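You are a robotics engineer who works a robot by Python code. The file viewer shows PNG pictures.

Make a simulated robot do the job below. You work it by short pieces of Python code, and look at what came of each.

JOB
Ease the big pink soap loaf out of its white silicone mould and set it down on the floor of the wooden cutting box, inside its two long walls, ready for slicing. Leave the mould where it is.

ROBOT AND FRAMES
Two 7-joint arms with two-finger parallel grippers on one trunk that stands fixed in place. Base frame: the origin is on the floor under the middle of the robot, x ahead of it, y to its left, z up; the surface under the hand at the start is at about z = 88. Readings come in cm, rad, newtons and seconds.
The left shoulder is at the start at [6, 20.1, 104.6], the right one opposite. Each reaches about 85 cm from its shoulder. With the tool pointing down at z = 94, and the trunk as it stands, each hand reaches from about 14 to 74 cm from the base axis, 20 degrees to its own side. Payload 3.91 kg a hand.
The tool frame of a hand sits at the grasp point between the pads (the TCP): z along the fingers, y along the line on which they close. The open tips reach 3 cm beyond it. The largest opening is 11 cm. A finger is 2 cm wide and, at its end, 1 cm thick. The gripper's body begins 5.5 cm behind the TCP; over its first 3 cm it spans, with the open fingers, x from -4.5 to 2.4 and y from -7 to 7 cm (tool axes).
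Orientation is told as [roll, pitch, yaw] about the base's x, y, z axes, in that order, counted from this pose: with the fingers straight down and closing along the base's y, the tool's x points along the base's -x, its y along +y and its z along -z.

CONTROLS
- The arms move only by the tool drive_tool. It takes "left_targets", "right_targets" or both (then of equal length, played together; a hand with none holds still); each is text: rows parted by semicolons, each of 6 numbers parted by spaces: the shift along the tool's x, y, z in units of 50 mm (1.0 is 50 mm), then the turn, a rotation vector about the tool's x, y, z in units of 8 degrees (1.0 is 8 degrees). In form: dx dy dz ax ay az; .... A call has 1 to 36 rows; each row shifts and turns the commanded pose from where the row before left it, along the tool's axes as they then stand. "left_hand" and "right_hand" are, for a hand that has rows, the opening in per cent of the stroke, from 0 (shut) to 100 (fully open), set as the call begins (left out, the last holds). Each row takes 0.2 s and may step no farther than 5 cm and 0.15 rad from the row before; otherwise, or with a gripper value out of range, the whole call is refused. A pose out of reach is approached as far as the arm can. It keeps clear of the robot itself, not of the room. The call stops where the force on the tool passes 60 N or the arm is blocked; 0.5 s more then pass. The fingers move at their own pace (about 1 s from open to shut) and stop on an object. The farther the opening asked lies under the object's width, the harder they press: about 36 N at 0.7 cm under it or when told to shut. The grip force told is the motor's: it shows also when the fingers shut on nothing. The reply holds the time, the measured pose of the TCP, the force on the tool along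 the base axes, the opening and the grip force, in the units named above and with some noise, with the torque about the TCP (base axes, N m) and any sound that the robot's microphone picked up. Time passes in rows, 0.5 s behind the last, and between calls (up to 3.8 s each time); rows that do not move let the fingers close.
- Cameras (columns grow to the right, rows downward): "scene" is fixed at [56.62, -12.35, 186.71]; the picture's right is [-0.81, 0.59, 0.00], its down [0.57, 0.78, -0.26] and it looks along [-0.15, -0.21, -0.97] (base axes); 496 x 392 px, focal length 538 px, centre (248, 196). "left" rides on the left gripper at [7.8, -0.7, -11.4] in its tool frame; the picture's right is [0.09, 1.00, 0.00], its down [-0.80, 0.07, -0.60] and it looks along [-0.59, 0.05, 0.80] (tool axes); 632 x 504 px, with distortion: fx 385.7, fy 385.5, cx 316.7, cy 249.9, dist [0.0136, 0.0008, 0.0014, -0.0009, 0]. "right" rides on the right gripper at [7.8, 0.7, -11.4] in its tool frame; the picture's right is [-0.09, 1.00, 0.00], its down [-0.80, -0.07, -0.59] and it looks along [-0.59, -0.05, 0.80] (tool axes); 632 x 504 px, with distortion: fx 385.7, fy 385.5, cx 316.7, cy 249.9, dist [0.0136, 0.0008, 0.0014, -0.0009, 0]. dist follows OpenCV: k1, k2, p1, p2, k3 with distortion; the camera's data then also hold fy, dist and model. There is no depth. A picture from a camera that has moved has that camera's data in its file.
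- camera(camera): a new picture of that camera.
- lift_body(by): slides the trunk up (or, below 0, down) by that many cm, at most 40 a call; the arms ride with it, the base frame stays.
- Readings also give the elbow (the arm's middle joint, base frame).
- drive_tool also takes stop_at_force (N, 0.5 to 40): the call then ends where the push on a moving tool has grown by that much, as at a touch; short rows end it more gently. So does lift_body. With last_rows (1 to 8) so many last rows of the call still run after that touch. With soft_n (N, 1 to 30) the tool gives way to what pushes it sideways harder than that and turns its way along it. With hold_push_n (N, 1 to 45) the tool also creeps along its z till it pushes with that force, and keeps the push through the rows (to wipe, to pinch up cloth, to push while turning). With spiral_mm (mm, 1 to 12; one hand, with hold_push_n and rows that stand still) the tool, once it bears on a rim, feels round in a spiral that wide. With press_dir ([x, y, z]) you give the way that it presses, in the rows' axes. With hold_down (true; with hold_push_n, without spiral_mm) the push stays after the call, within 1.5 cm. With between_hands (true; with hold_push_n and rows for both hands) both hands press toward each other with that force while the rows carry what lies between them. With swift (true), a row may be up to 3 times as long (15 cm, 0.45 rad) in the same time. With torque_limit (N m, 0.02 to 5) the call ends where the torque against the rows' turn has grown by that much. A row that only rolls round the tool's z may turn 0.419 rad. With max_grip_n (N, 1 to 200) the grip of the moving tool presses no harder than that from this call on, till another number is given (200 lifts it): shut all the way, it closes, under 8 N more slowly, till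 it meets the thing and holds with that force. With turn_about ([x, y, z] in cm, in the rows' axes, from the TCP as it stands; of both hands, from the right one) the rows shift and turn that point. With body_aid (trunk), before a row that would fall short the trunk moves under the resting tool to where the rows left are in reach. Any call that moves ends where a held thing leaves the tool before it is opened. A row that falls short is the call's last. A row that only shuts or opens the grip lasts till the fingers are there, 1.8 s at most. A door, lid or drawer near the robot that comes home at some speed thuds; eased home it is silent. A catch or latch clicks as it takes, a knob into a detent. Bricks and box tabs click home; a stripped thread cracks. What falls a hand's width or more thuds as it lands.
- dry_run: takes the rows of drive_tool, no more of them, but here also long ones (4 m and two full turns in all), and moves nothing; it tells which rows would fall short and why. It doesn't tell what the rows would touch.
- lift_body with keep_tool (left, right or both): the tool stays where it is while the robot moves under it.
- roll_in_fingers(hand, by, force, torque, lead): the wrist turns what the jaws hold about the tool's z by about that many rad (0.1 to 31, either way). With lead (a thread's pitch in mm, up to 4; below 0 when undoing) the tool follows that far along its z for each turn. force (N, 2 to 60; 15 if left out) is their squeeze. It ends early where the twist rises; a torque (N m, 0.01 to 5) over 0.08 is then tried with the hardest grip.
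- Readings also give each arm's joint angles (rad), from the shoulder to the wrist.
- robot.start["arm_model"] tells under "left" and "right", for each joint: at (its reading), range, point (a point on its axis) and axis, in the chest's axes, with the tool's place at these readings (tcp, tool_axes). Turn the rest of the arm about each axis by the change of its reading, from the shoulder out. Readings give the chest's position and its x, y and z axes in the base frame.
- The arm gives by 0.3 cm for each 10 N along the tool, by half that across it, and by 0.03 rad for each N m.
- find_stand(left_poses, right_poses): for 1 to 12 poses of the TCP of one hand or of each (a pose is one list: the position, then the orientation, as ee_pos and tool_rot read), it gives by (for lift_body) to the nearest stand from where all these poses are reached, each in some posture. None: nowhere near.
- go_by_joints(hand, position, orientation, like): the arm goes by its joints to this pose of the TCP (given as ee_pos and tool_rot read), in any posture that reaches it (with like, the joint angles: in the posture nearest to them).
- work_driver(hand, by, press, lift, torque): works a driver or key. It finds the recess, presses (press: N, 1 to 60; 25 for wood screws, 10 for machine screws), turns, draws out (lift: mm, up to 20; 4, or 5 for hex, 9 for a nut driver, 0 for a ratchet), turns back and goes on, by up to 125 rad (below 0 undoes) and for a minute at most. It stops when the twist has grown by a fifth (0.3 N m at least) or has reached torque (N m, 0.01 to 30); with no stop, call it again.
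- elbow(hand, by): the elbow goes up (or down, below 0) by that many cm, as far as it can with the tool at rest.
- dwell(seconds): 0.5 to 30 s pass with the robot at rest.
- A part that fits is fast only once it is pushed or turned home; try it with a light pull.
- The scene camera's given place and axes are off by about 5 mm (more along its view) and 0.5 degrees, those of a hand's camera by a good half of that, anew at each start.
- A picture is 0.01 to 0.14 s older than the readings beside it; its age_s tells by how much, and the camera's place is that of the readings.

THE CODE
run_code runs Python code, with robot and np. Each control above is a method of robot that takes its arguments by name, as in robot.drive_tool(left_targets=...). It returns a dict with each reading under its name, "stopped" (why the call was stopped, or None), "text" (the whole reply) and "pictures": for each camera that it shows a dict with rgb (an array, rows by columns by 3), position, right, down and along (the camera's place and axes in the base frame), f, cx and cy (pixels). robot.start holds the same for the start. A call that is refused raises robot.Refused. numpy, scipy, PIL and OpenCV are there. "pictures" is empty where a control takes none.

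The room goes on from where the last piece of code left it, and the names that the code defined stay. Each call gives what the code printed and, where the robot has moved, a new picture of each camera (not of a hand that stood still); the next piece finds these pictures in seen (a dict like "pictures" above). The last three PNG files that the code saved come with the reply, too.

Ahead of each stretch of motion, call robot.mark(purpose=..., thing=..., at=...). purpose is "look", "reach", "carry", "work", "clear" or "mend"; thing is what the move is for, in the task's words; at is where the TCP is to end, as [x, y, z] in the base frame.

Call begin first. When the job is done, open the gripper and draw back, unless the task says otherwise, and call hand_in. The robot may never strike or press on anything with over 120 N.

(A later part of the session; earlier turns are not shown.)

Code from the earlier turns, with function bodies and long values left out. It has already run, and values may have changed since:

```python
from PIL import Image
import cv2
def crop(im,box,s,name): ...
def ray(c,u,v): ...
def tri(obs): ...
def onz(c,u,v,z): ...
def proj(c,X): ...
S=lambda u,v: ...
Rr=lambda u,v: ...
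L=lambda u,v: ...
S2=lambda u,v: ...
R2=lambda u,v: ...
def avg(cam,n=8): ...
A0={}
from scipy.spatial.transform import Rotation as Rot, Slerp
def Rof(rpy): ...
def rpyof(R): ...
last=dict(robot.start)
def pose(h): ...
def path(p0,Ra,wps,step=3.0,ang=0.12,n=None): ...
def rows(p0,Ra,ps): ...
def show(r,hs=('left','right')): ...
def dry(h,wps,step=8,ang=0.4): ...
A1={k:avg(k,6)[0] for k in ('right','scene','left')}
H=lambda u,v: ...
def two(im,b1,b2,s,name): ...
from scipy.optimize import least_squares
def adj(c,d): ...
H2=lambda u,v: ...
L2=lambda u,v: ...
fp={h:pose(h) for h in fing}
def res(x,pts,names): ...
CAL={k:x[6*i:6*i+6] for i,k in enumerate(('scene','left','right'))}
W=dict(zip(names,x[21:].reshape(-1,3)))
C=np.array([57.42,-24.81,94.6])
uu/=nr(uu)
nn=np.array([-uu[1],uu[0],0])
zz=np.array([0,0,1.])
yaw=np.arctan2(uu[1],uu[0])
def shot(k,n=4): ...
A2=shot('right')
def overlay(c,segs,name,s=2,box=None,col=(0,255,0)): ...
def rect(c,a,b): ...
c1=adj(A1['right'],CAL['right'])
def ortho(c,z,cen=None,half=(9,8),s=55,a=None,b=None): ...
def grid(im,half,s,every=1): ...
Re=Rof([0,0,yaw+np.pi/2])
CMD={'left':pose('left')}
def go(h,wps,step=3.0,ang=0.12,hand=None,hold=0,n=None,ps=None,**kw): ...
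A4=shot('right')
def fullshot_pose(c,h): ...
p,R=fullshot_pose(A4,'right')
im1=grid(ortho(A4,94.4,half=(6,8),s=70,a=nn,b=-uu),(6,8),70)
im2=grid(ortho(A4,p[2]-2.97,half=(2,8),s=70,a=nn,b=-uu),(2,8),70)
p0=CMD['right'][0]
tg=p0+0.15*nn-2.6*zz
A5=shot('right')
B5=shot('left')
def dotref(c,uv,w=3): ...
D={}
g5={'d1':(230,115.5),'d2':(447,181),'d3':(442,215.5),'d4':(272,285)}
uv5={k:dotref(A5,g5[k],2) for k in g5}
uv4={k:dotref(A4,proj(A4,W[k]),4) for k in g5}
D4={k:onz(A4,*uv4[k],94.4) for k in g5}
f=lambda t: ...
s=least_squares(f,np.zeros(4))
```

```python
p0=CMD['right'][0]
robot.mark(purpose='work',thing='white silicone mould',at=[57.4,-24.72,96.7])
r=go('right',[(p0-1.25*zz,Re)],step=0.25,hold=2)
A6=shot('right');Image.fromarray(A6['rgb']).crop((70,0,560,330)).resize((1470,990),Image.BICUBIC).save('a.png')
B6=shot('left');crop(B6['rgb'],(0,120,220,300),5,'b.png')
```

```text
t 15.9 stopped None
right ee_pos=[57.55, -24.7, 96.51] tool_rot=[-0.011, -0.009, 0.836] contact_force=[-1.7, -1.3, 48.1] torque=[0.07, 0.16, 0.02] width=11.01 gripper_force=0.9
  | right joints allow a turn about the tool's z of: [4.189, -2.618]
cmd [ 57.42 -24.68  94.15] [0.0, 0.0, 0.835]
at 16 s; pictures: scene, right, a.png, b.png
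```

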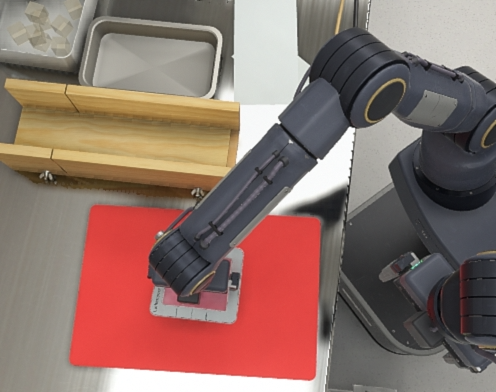

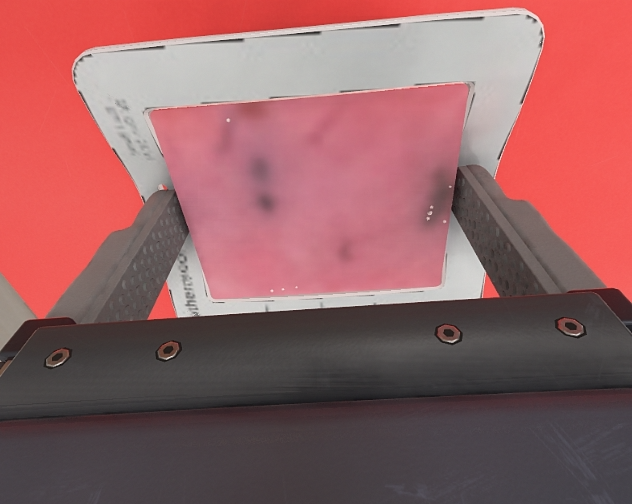

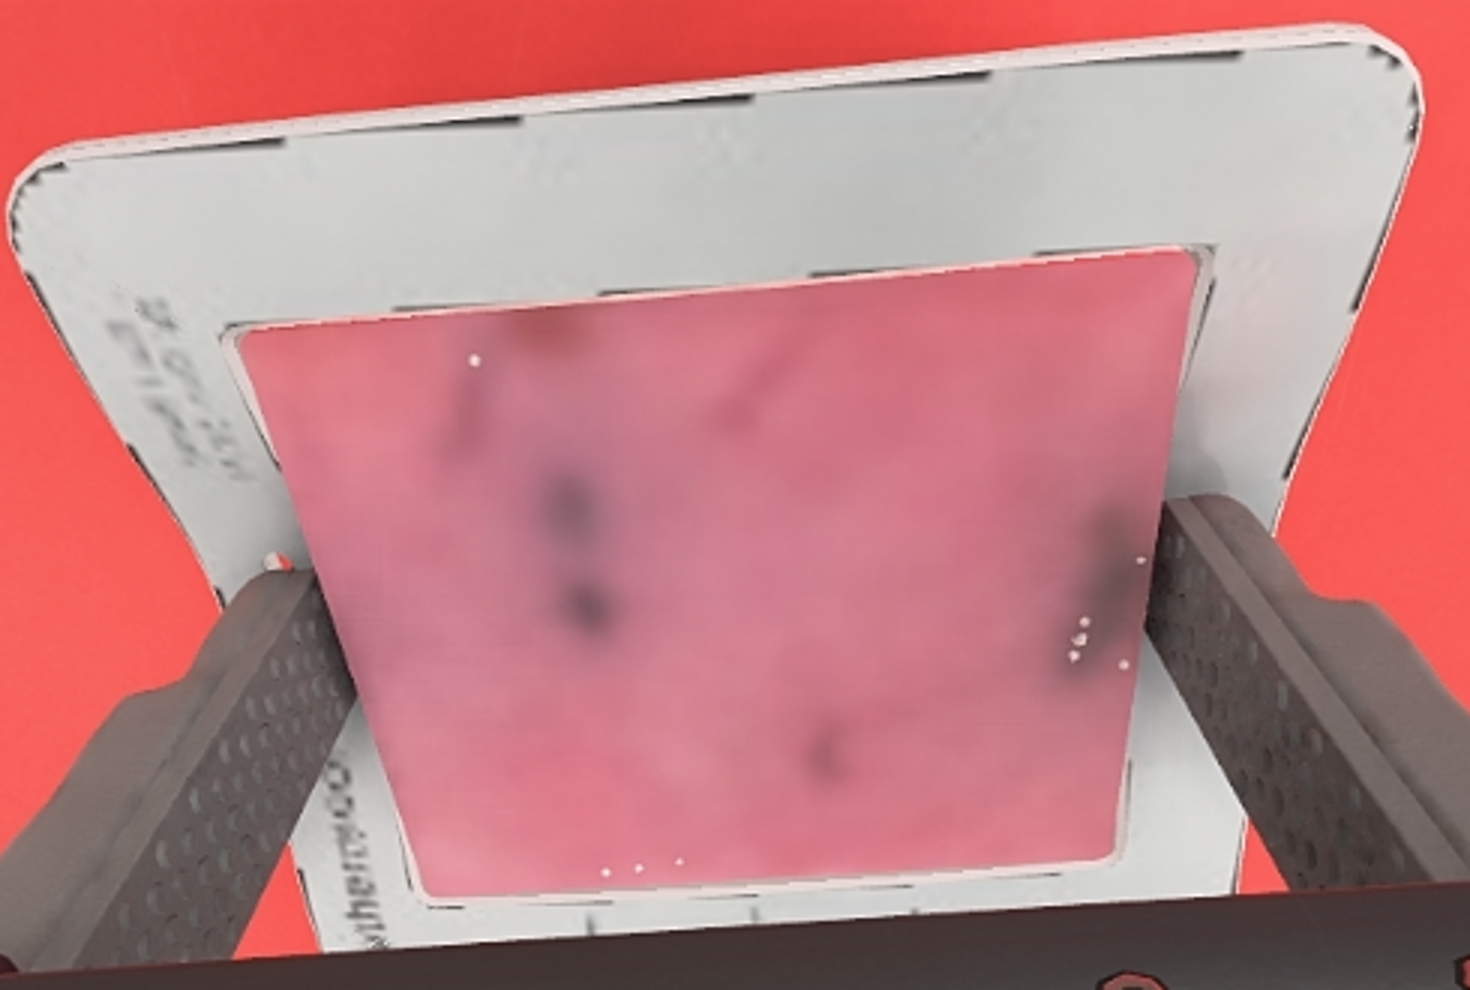

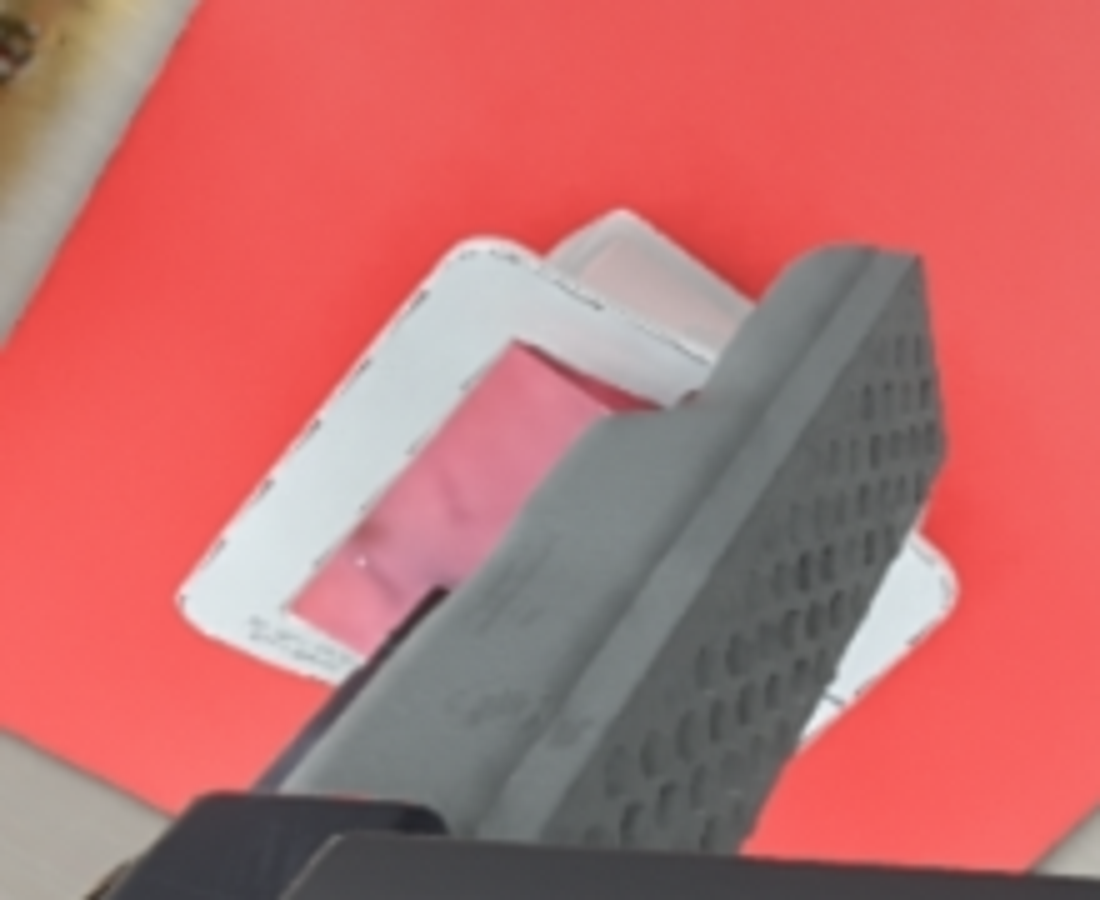

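```python
robot.mark(purpose='reach',thing='pink soap loaf',at=[57.5,-24.7,96.5])
r=go('right',[],hand=0,hold=4)
def loaf_in_tool(c,guess):
    uv={k:dotref(c,guess[k],4) for k in guess}
    f=lambda t:np.r_[np.concatenate([proj(c,C+Rot.from_rotvec(t[3:]).apply(D4[k]-C)+t[:3])-uv[k] for k in guess]),t[3:]*3]
    p,R=fullshot_pose(c,'right')
    s=least_squares(f,np.r_[p-C-2*zz,0,0,0]);top=C+Rot.from_rotvec(s.x[3:]).apply(-.2*zz-.15*uu+.13*nn)+s.x[:3]
    print('loaf top',top,'rot deg',np.degrees(s.x[3:]),'in tool',R.T@(top-p),'res',np.abs(s.fun).max().round(2),{k:uv[k] for k in uv})
    return uv
g6={'d1':(228,120),'d2':(450,186),'d3':(444,221),'d4':(271.5,290)}
g6=loaf_in_tool(A6,g6)
A7=shot('right');g7=loaf_in_tool(A7,g6)
Image.fromarray(A7['rgb']).crop((70,0,560,330)).resize((1470,990),Image.BICUBIC).save('a.png')
```

```text
t 17.3 stopped None
right ee_pos=[57.59, -24.7, 96.49] tool_rot=[-0.011, -0.011, 0.835] contact_force=[-0.9, -1.4, 46.1] torque=[0.02, 0.01, -0.01] width=10.48 gripper_force=35.9
  | right joints allow a turn about the tool's z of: [4.189, -2.618]
cmd [ 57.42 -24.68  94.15] [0.0, 0.0, 0.835]
loaf top [ 57.46 -24.52  94.49] rot deg [-0.22 -0.19 -0.02] in tool [-0.12  0.04  2.18] res 0.03 {'d1': array([227.77, 119.7 ]), 'd2': array([449.86, 186.26]), 'd3': array([444.24, 221.17]), 'd4': array([271.52, 290.41])}
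loaf top [ 57.59 -24.51  94.42] rot deg [-0.35 -0.16 -0.09] in tool [-0.12  0.05  2.16] res 0.23 {'d1': array([227.87, 120.27]), 'd2': array([450.49, 186.36]), 'd3': array([444.68, 221.64]), 'd4': array([271.81, 290.47])}
at 17 s; pictures: scene, right, a.png
```

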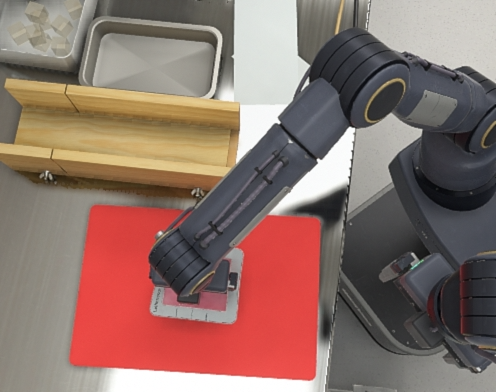

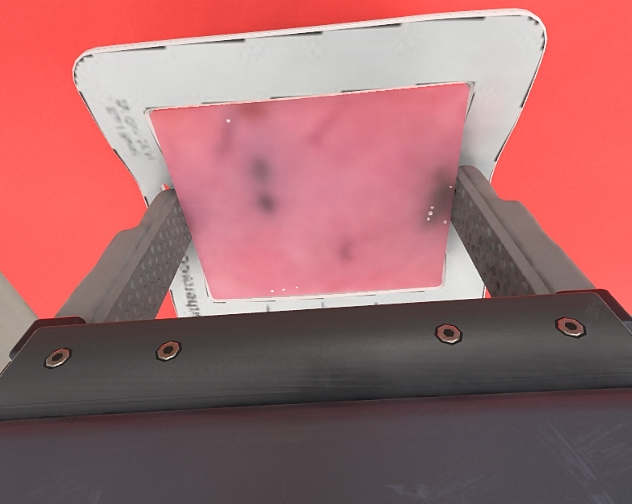

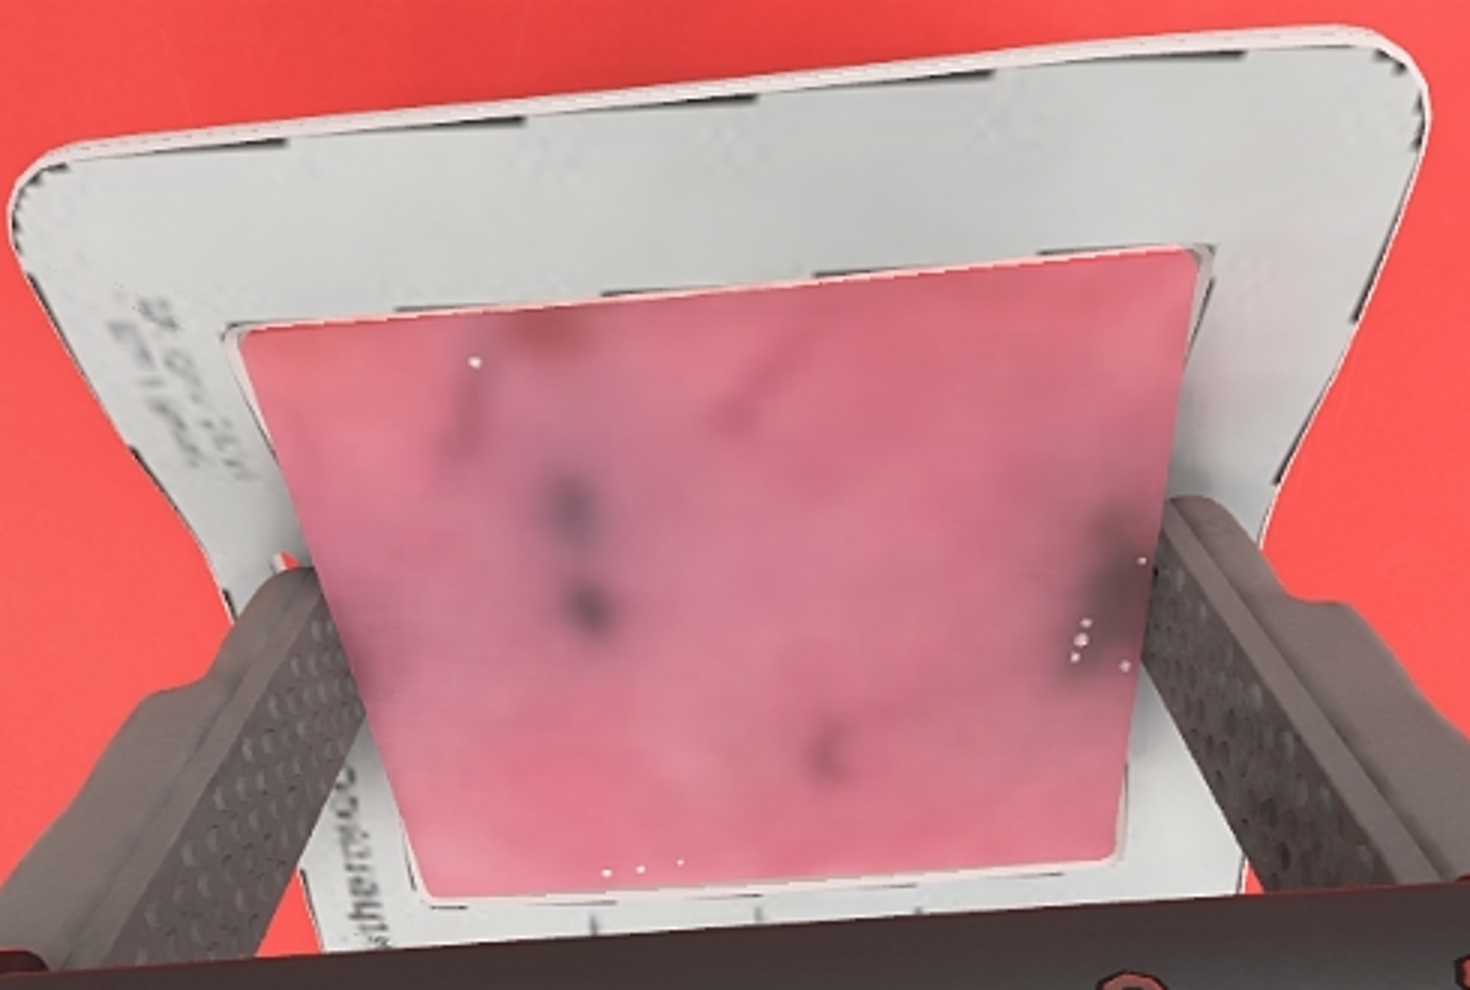

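```python
p0=CMD['right'][0];tg=np.array([57.48,-24.68,98.9])
robot.mark(purpose='work',thing='pink soap loaf',at=list(tg))
r=go('right',[(tg,Re)],step=0.4,hold=2)
A8=shot('right');g8=loaf_in_tool(A8,g7)
Image.fromarray(A8['rgb']).crop((70,0,560,330)).resize((1470,990),Image.BICUBIC).save('a.png')
B8=shot('left');crop(B8['rgb'],(0,120,220,300),5,'b.png')
```

```text
t 20.4 stopped None
right ee_pos=[57.4, -24.9, 99.08] tool_rot=[0.007, 0.008, 0.836] contact_force=[-0.9, 0.1, -5.2] torque=[0.01, -0.04, -0.03] width=10.52 gripper_force=34.8
  | right joints allow a turn about the tool's z of: [4.189, -2.443]
cmd [ 57.48 -24.68  98.9 ] [0.0, 0.0, 0.835]
loaf top [ 57.32 -24.68  96.83] rot deg [-0.21  1.3  -0.09] in tool [-0.13  0.05  2.17] res 0.21 {'d1': array([227.94, 120.13]), 'd2': array([450.3 , 186.39]), 'd3': array([444.63, 221.67]), 'd4': array([271.74, 290.52])}
at 20 s; pictures: scene, right, a.png, b.png
```

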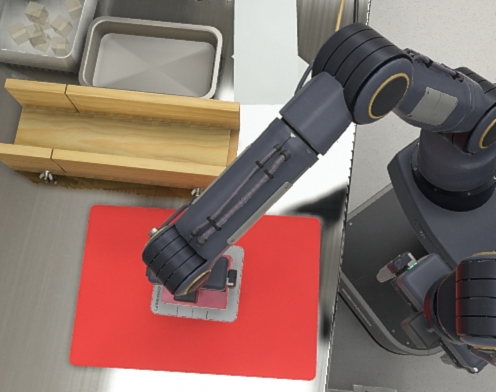

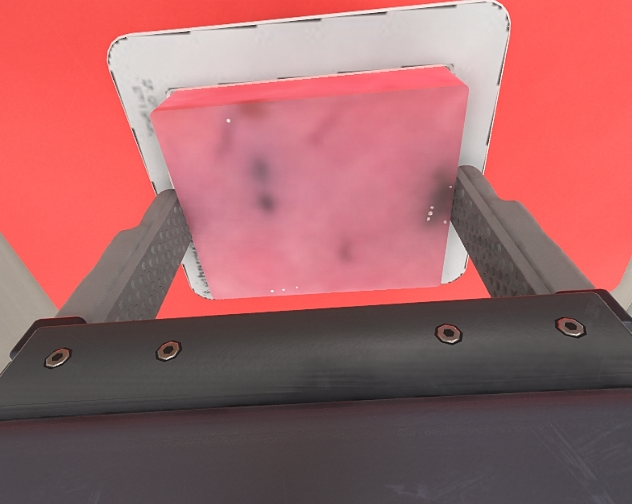

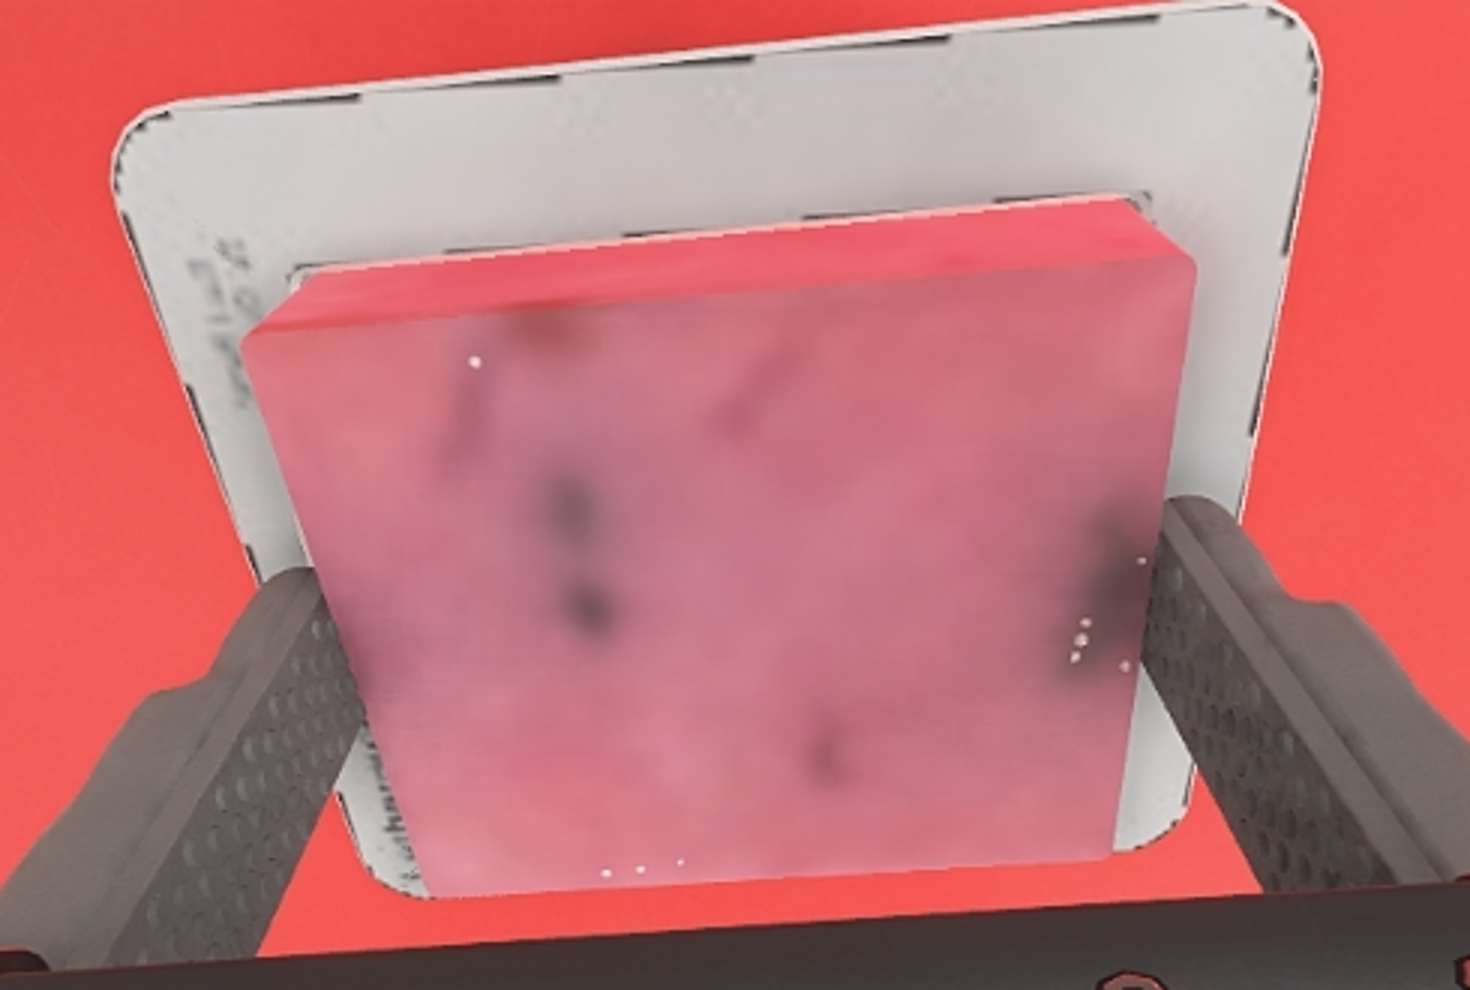

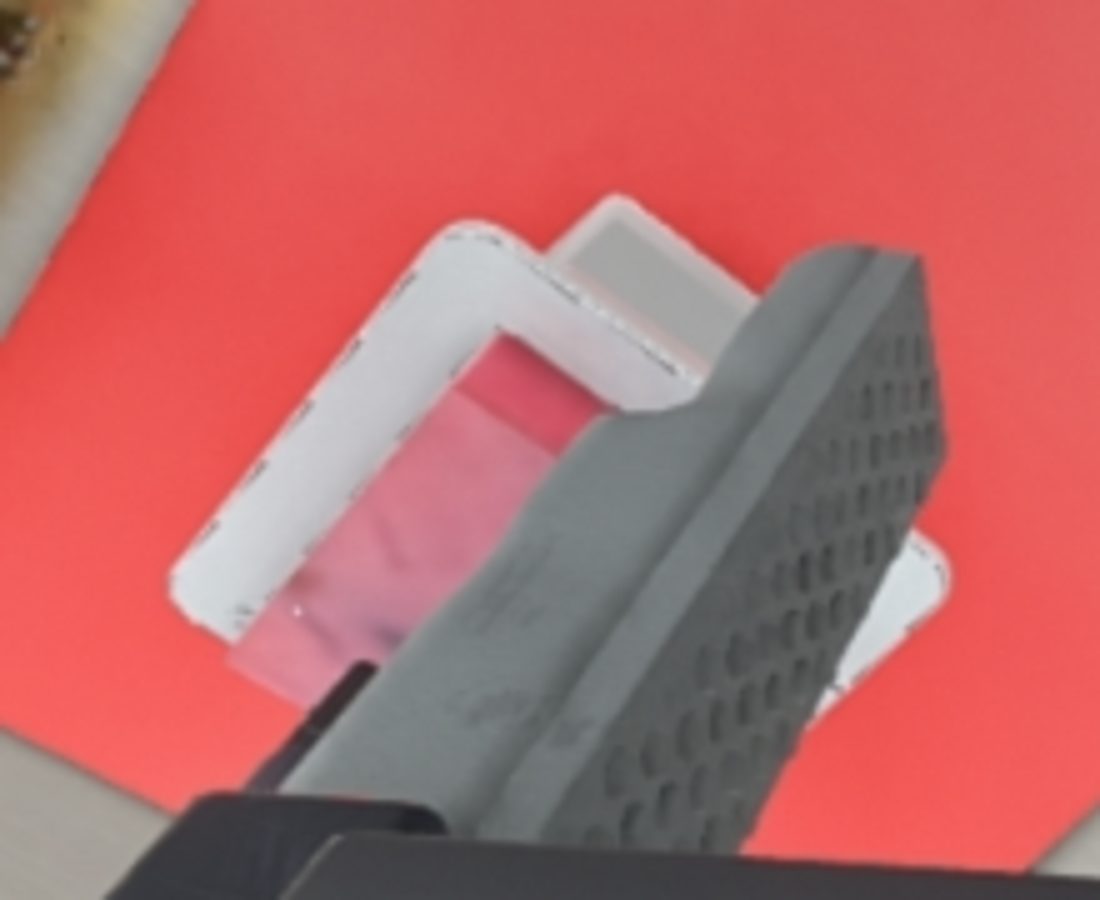

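```python
p0=CMD['right'][0]
zs=np.cumsum([.4,.5,.6,.6,.6,.6,.6,.7,1,1.4,1.4,1,.5])
ps=[(p0+z*zz,Re) for z in zs]
robot.mark(purpose='carry',thing='pink soap loaf',at=list(ps[-1][0]))
r=go('right',None,ps=ps)
A9=shot('right');g9=loaf_in_tool(A9,g8)
S9=shot('scene',6)
cs=adj(A1['scene'],CAL['scene']);cr0=adj(A0['right'],CAL['right'])
Bc=(W['nit']+W['fit'])/2+uu*19
im1=grid(ortho(cs,98,cen=Bc,half=(10,24),s=30,a=nn,b=-uu),(10,24),30)
im2=grid(ortho(cr0,98,cen=Bc,half=(10,24),s=30,a=nn,b=-uu),(10,24),30)
Image.fromarray(np.vstack([im1,im2])).save('a.png');print(Bc)
```

```text
t 23.4 stopped None
right ee_pos=[57.56, -24.71, 108.75] tool_rot=[0.007, 0.008, 0.836] contact_force=[-0.1, 0.8, -5.7] torque=[-0.02, 0.03, 0.03] width=10.52 gripper_force=34.7
  | right joints allow a turn about the tool's z of: [4.189, -2.443]
cmd [ 57.48 -24.68 108.8 ] [0.0, 0.0, 0.835]
loaf top [ 57.35 -24.53 106.71] rot deg [-0.15  1.19  0.11] in tool [-0.13  0.05  2.17] res 0.19 {'d1': array([227.92, 120.12]), 'd2': array([450.32, 186.4 ]), 'd3': array([444.62, 221.66]), 'd4': array([271.83, 290.49])}
[ 52.57 -53.02  98.03]
at 23 s; pictures: scene, right, a.png
```

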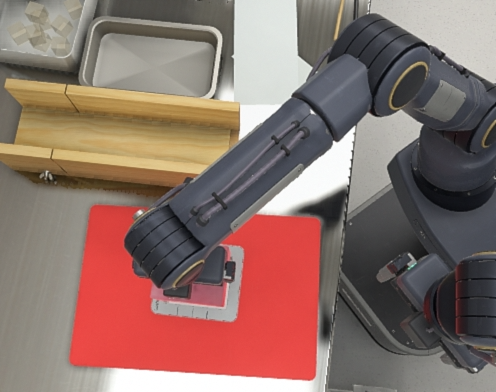

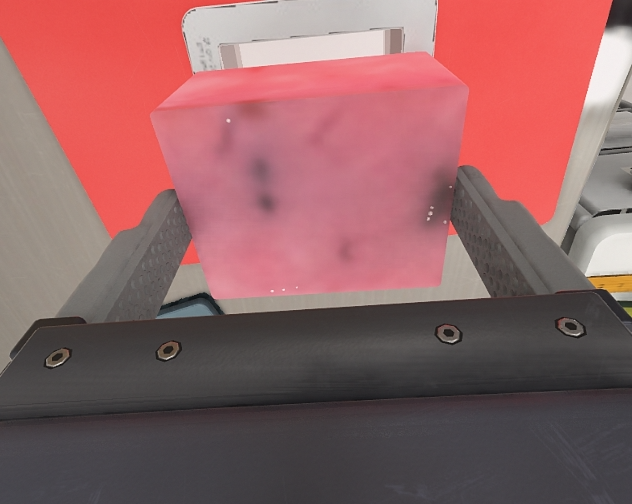

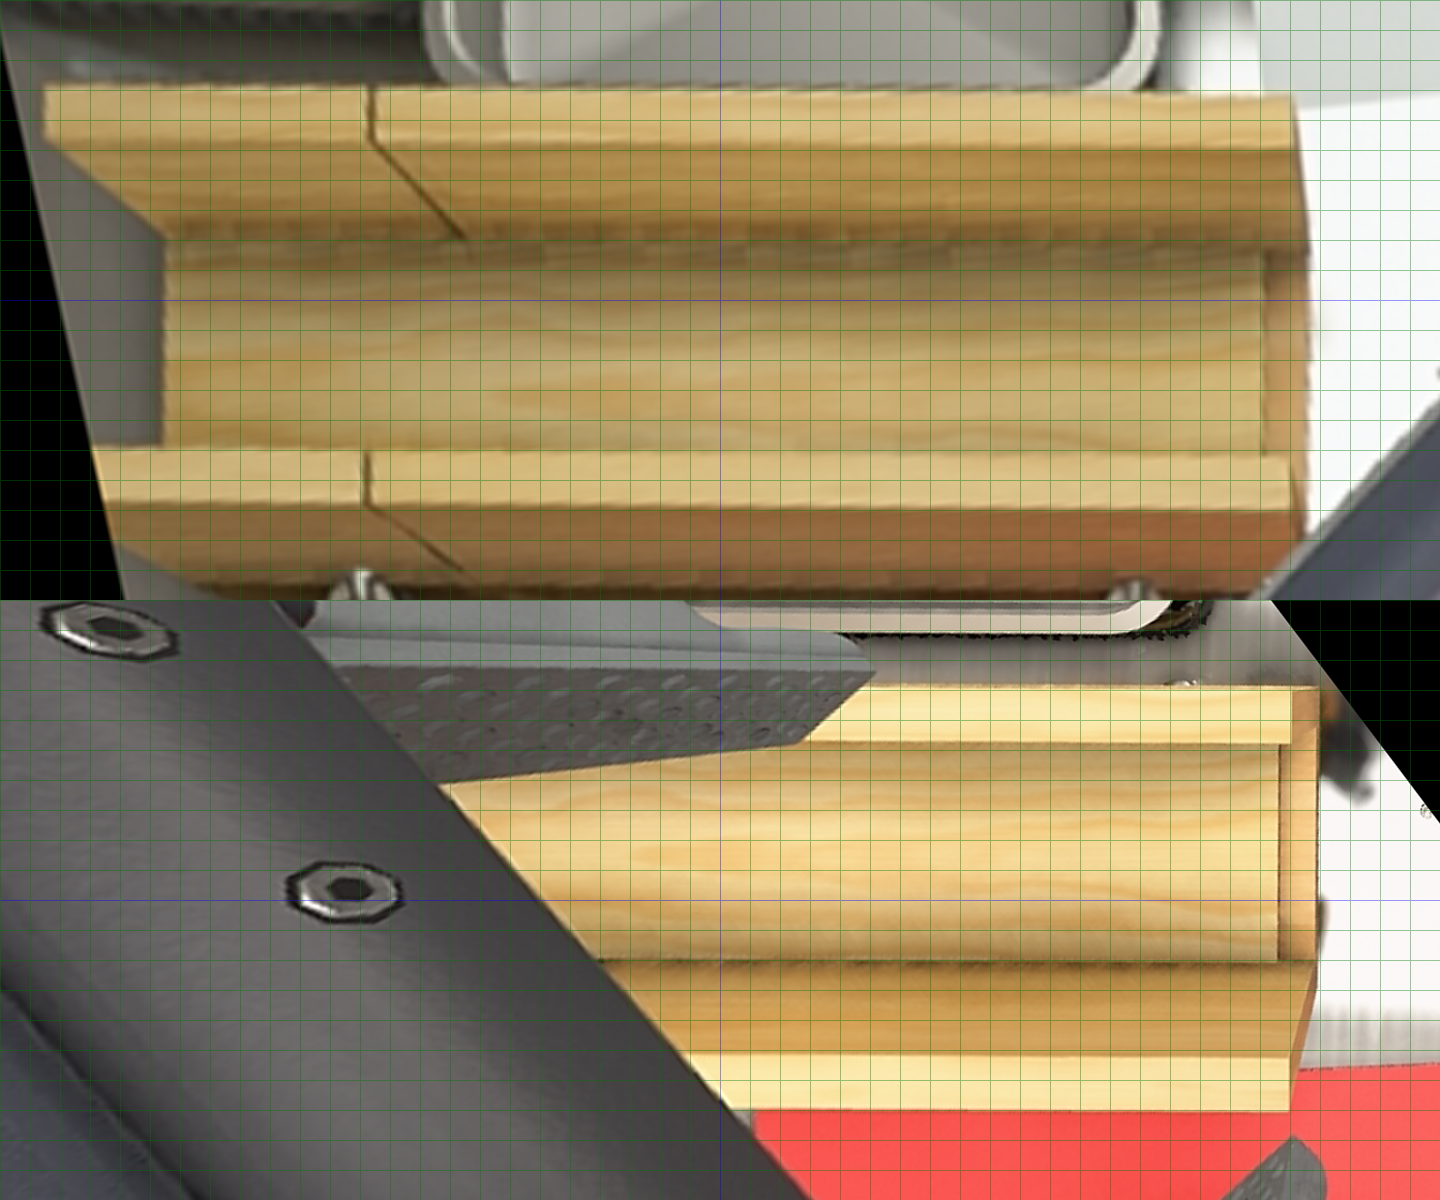

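```python
p0=CMD['right'][0]
Rb=Rof([0,0,yaw+np.pi/2-np.radians(.5)])
tg=Bc+3*uu-0.15*nn;tg[2]=107.4
dry('right',[(tg,Rb),(tg-10.5*zz,Rb)])
N=16;ps=[]
for i in range(1,N+1):
    s=(1-np.cos(np.pi*i/N))/2
    p=p0+(tg-p0)*s;p[2]=p0[2]+(tg[2]-p0[2])*max(0,(i-12)/4)
    ps.append((p,Rof([0,0,yaw+np.pi/2-np.radians(.5)*s])))
robot.mark(purpose='carry',thing='pink soap loaf',at=list(tg))
r=go('right',None,ps=ps)
A10=shot('right');g10=loaf_in_tool(A10,g9)
p,R=fullshot_pose(A10,'right');print((p-Bc)@uu,(p-Bc)@nn)
Image.fromarray(grid(ortho(A10,98,cen=Bc,half=(10,18),s=40,a=nn,b=-uu),(10,18),40)).save('a.png')
```

```text
every row is in reach
t 27.2 stopped stopped in row 16 (right hand): the held thing left the tool; the commanded pose is now the measured one
right ee_pos=[54.66, -55.31, 107.65] tool_rot=[0.001, 0.002, 0.827] contact_force=[0.8, 0.1, -0.9] torque=[0.01, 0.0, 0.01] width=7.88 gripper_force=0.2
  | right joints allow a turn about the tool's z of: [4.363, -1.571]
  | heard: thud
  | stopped in row 16 (right hand): the held thing left the tool; the commanded pose is now the measured one
cmd [ 54.66 -55.31 107.65] [0.001, 0.002, 0.827]
loaf top [ 54.67 -54.86 105.69] rot deg [-4.97  2.89 -2.44] in tool [-0.08  0.18  1.92] res 0.96 {'d1': array([231.78, 122.78]), 'd2': array([454.35, 190.59]), 'd3': array([447.85, 223.87]), 'd4': array([270.72, 288.  ])}
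2.985226586109699 -0.03434373738148042
at 28 s; pictures: scene, right, a.png
```

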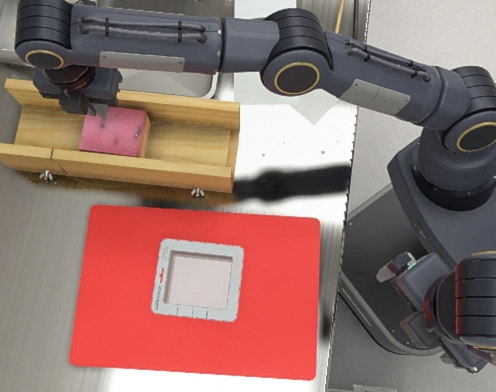

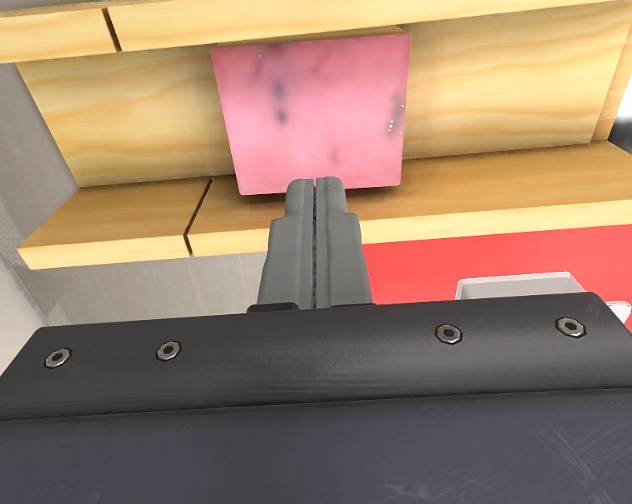

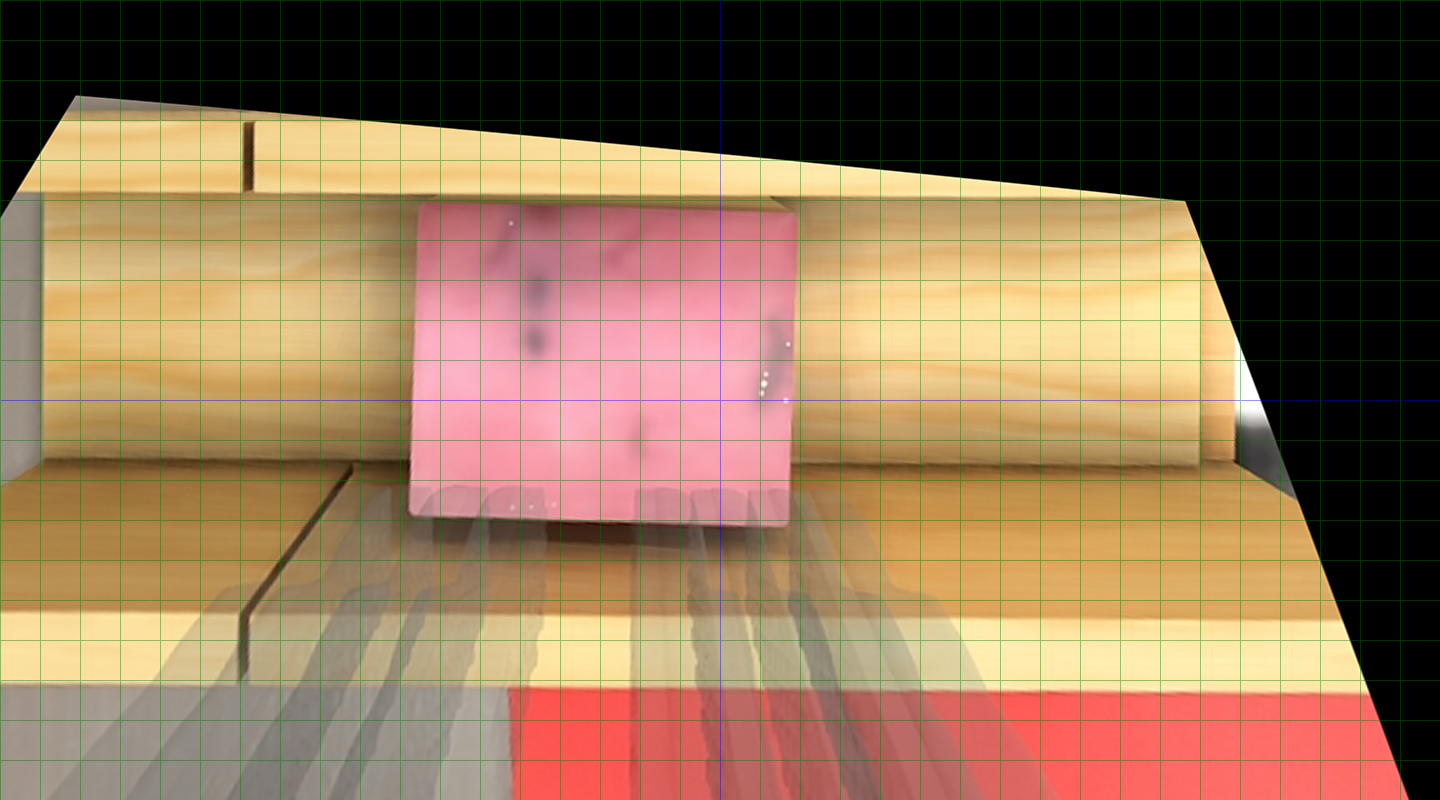

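```python
A11=shot('right');S11=shot('scene',6)
g={'d1':(259.5,55.5),'d2':(402.5,105),'d3':(400.5,132),'d4':(282,188)}
uv={k:dotref(A11,g[k],2) for k in g}
f=lambda t:np.concatenate([proj(A11,C+Rot.from_rotvec([0,0,t[3]]).apply(D4[k]-C)+t[:3])-uv[k] for k in g])
s=least_squares(f,np.r_[Bc+3*uu-C-2*zz,0]);print(s.x,np.degrees(s.x[3]),s.fun)
zt=94.4+s.x[2];print('top z',zt)
for k in ('d2',): print(tri([(A11,*uv[k]),(S11,*dotref(S11,proj(S11,onz(A11,*uv[k],zt)),1))]))
p,R=fullshot_pose(A11,'right');print(p,(p-Bc)@uu,(p-Bc)@nn)
cen=Bc+3*uu
Image.fromarray(np.vstack([grid(ortho(c,zt,cen=cen,half=(7,10),s=50,a=nn,b=-uu),(7,10),50) for c in (A11,S11)])).save('a.png')
crop(A11['rgb'],(190,10,440,220),5,'b.png')
Image.fromarray(np.vstack([np.array(Image.fromarray(im).crop((0,60,330,340)).resize((990,840),Image.BICUBIC)) for im in (A0['scene']['rgb'],S11['rgb'])])).save('c.png')
print(last['right_joint angles'],last['right_elbow'])
```

```text
[ -2.94 -30.71   1.47  -0.03] -1.4875257067582983 [-0.09 -0.13 -0.1   0.08  0.02  0.06  0.21 -0.01]
top z 95.86513198962035
(array([ 50.2 , -52.33,  95.84]), [np.float64(0.1525136207107223), np.float64(0.15251362071072014)])
[ 54.59 -55.25 107.56] 3.0010092701466364 -0.2971977231825576
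[0.461, 0.873, -0.059, 0.284, -0.271, 1.805, -1.41] [29.37, -38.21, 121.35]
at 28 s; pictures: a.png, b.png, c.png
```

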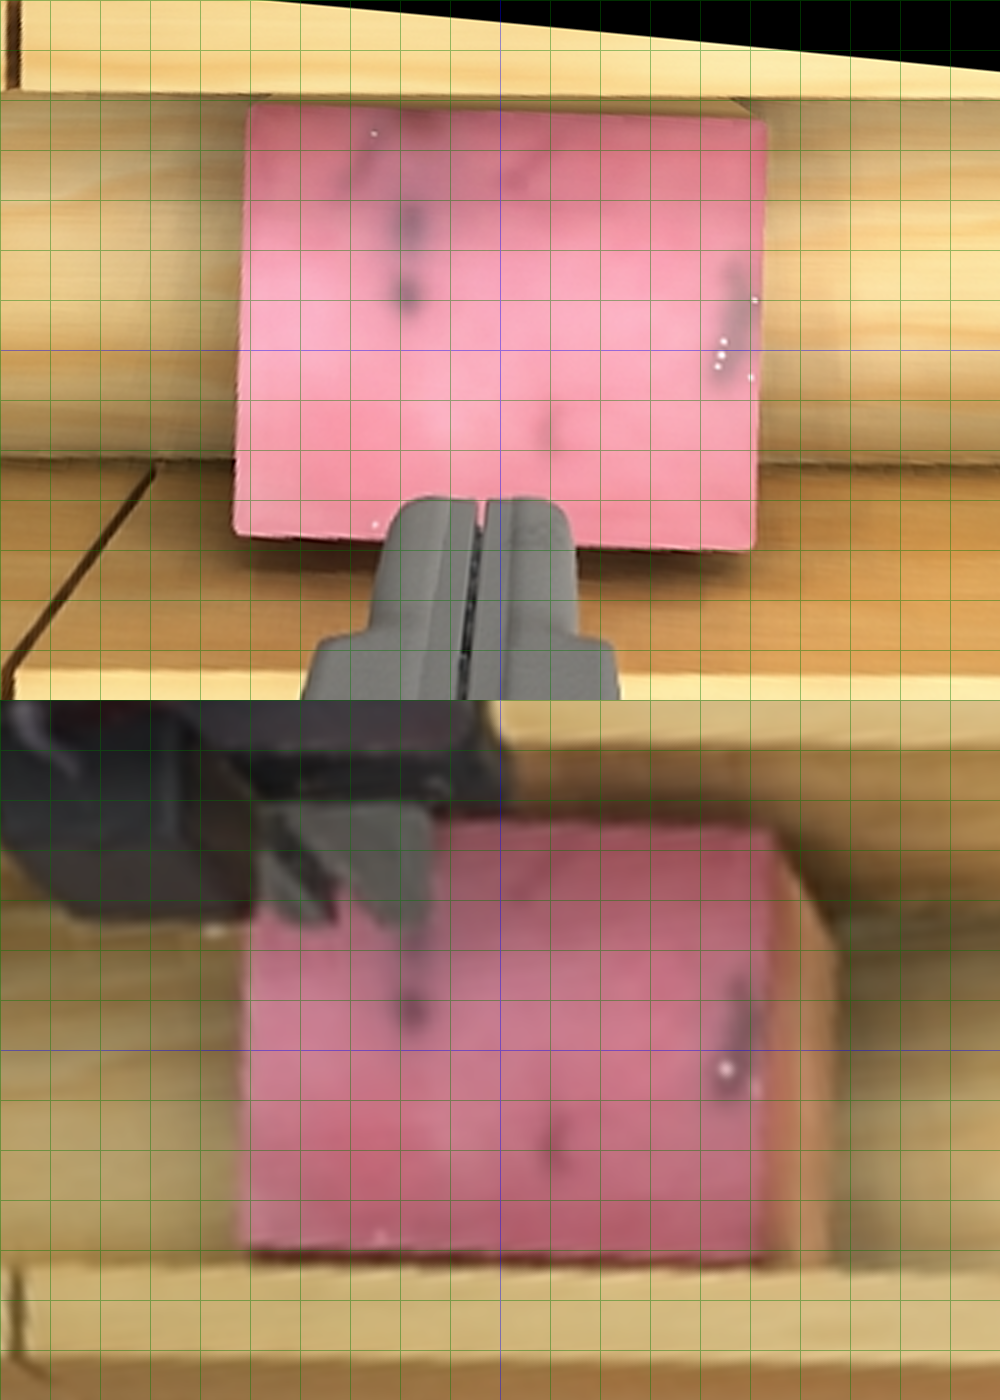

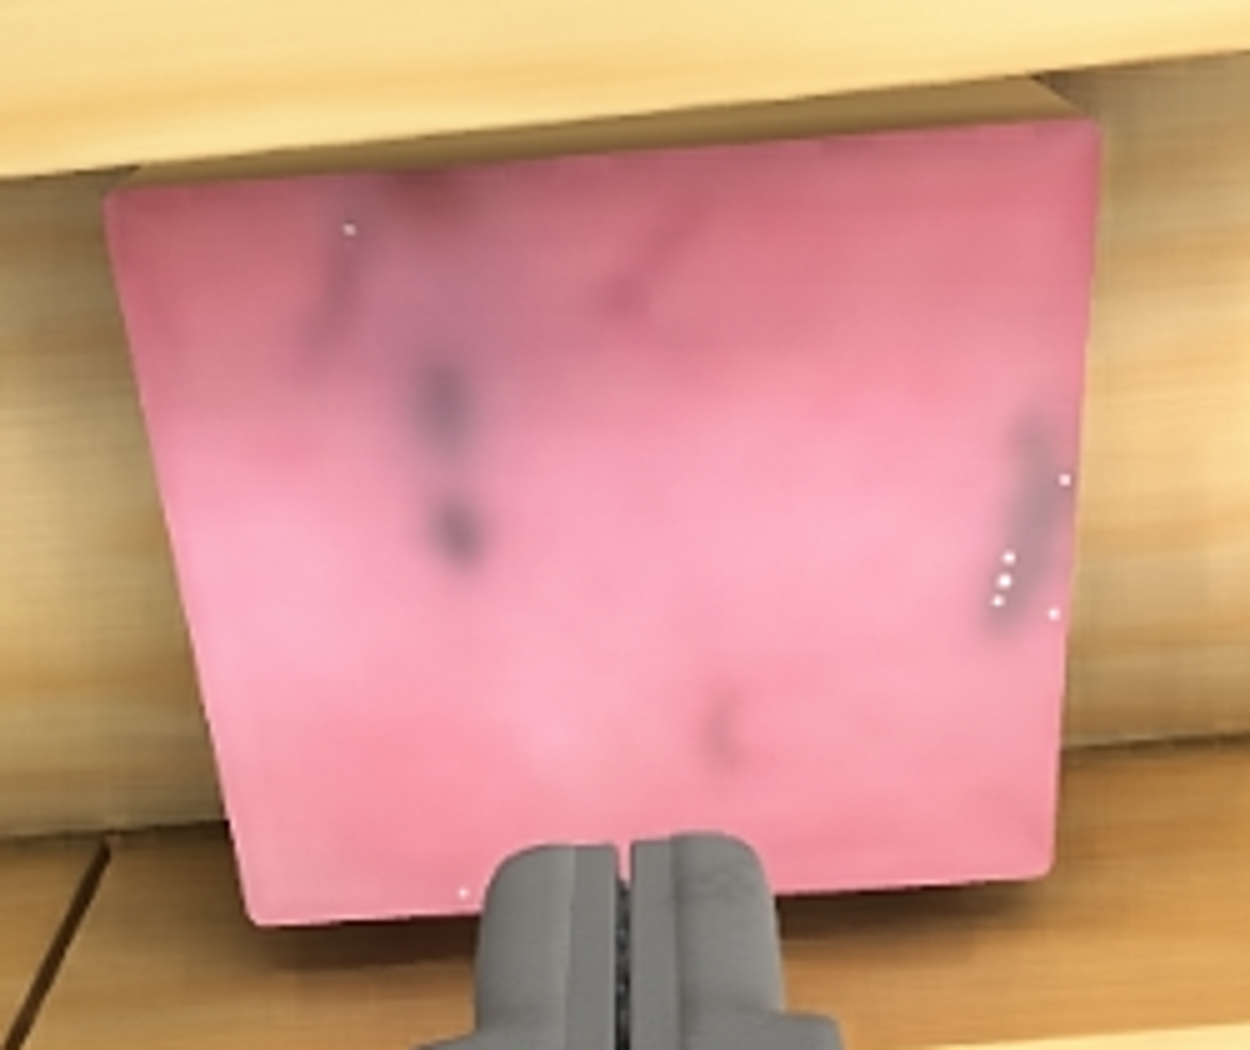

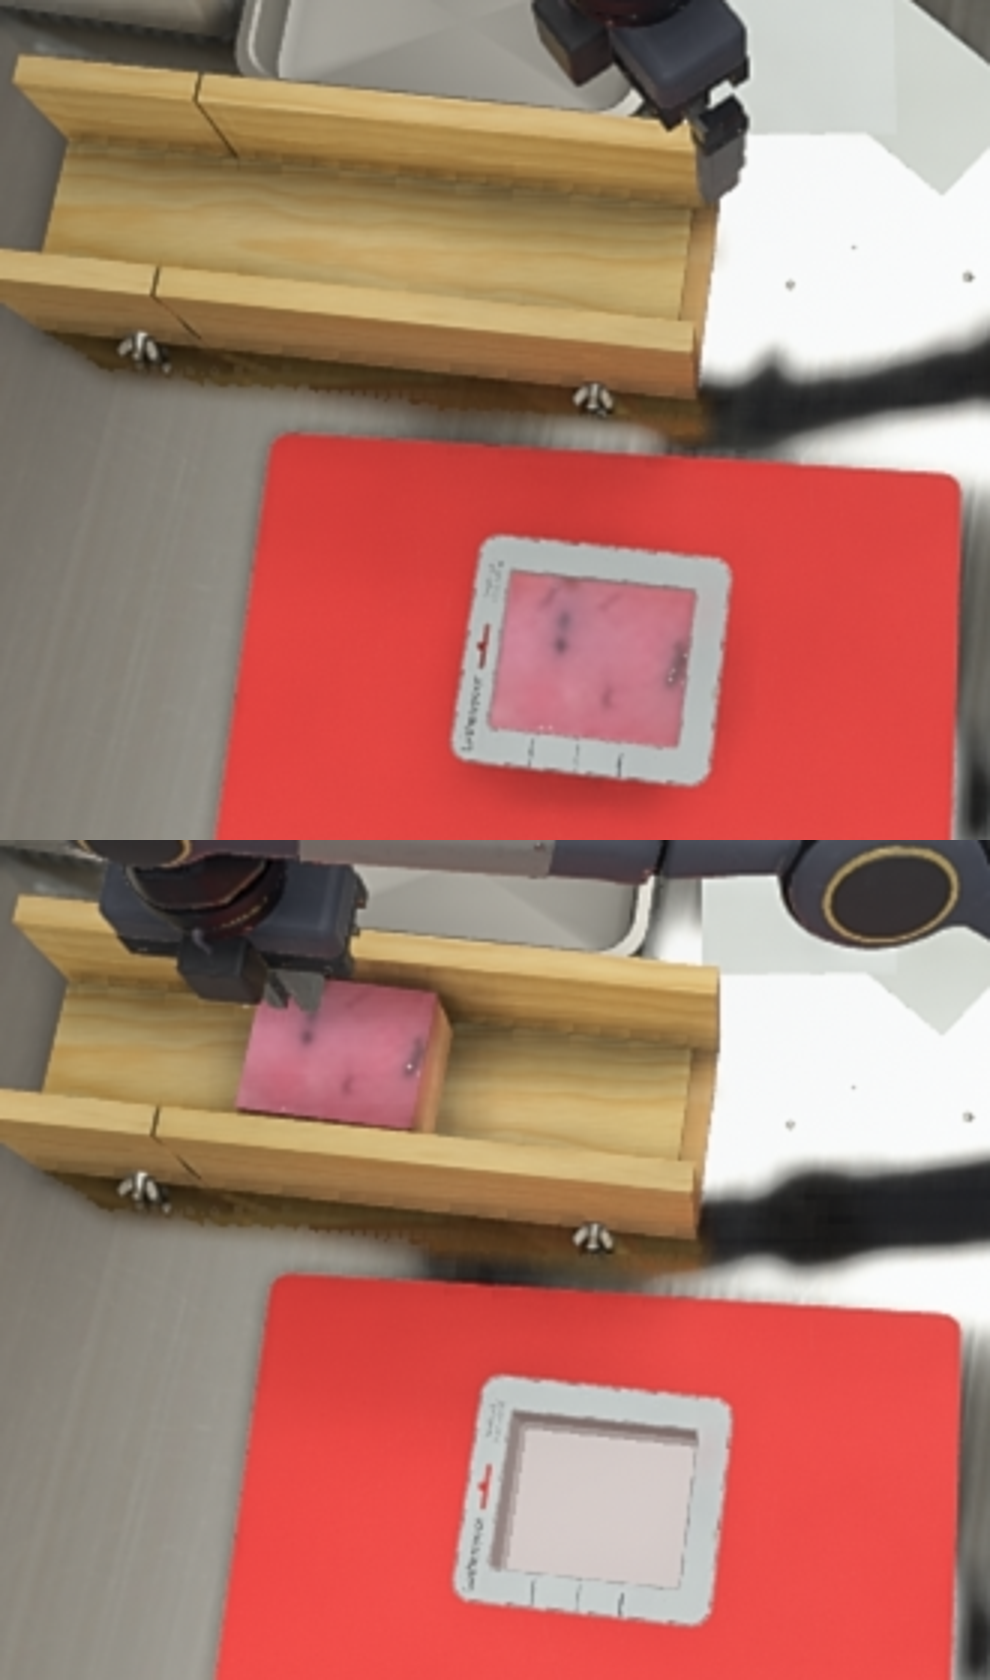

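```python
Rl=Rof([0,0,yaw+np.pi/2-np.radians(1.6)])
Lc=Bc+3.0*uu-0.4*nn
tg=np.array([Lc[0],Lc[1],99.6])
robot.mark(purpose='mend',thing='pink soap loaf',at=list(tg))
r=go('right',[(tg,Rl)],step=1.0,hand=100)
A12=shot('right');p,R=fullshot_pose(A12,'right');print(p,(p-Bc)@uu,(p-Bc)@nn)
im1=grid(ortho(A12,zt,cen=Lc,half=(6,8),s=70,a=nn,b=-uu),(6,8),70)
im2=grid(ortho(A12,p[2]-2.97,cen=Lc,half=(2,8),s=70,a=nn,b=-uu),(2,8),70)
Image.fromarray(np.vstack([im1,im2])).save('a.png')
```

```text
t 30.6 stopped None
right ee_pos=[54.66, -55.05, 99.5] tool_rot=[-0.005, 0.001, 0.812] contact_force=[0.2, 0.5, -0.9] torque=[0.0, 0.01, 0.0] width=11.01 gripper_force=0.0
  | right joints allow a turn about the tool's z of: [4.538, -1.745]
cmd [ 54.52 -55.33  99.6 ] [0.0, 0.0, 0.807]
[ 54.59 -54.98  99.65] 2.8141926913513493 -0.0952975317121625
at 31 s; pictures: scene, right, a.png
```

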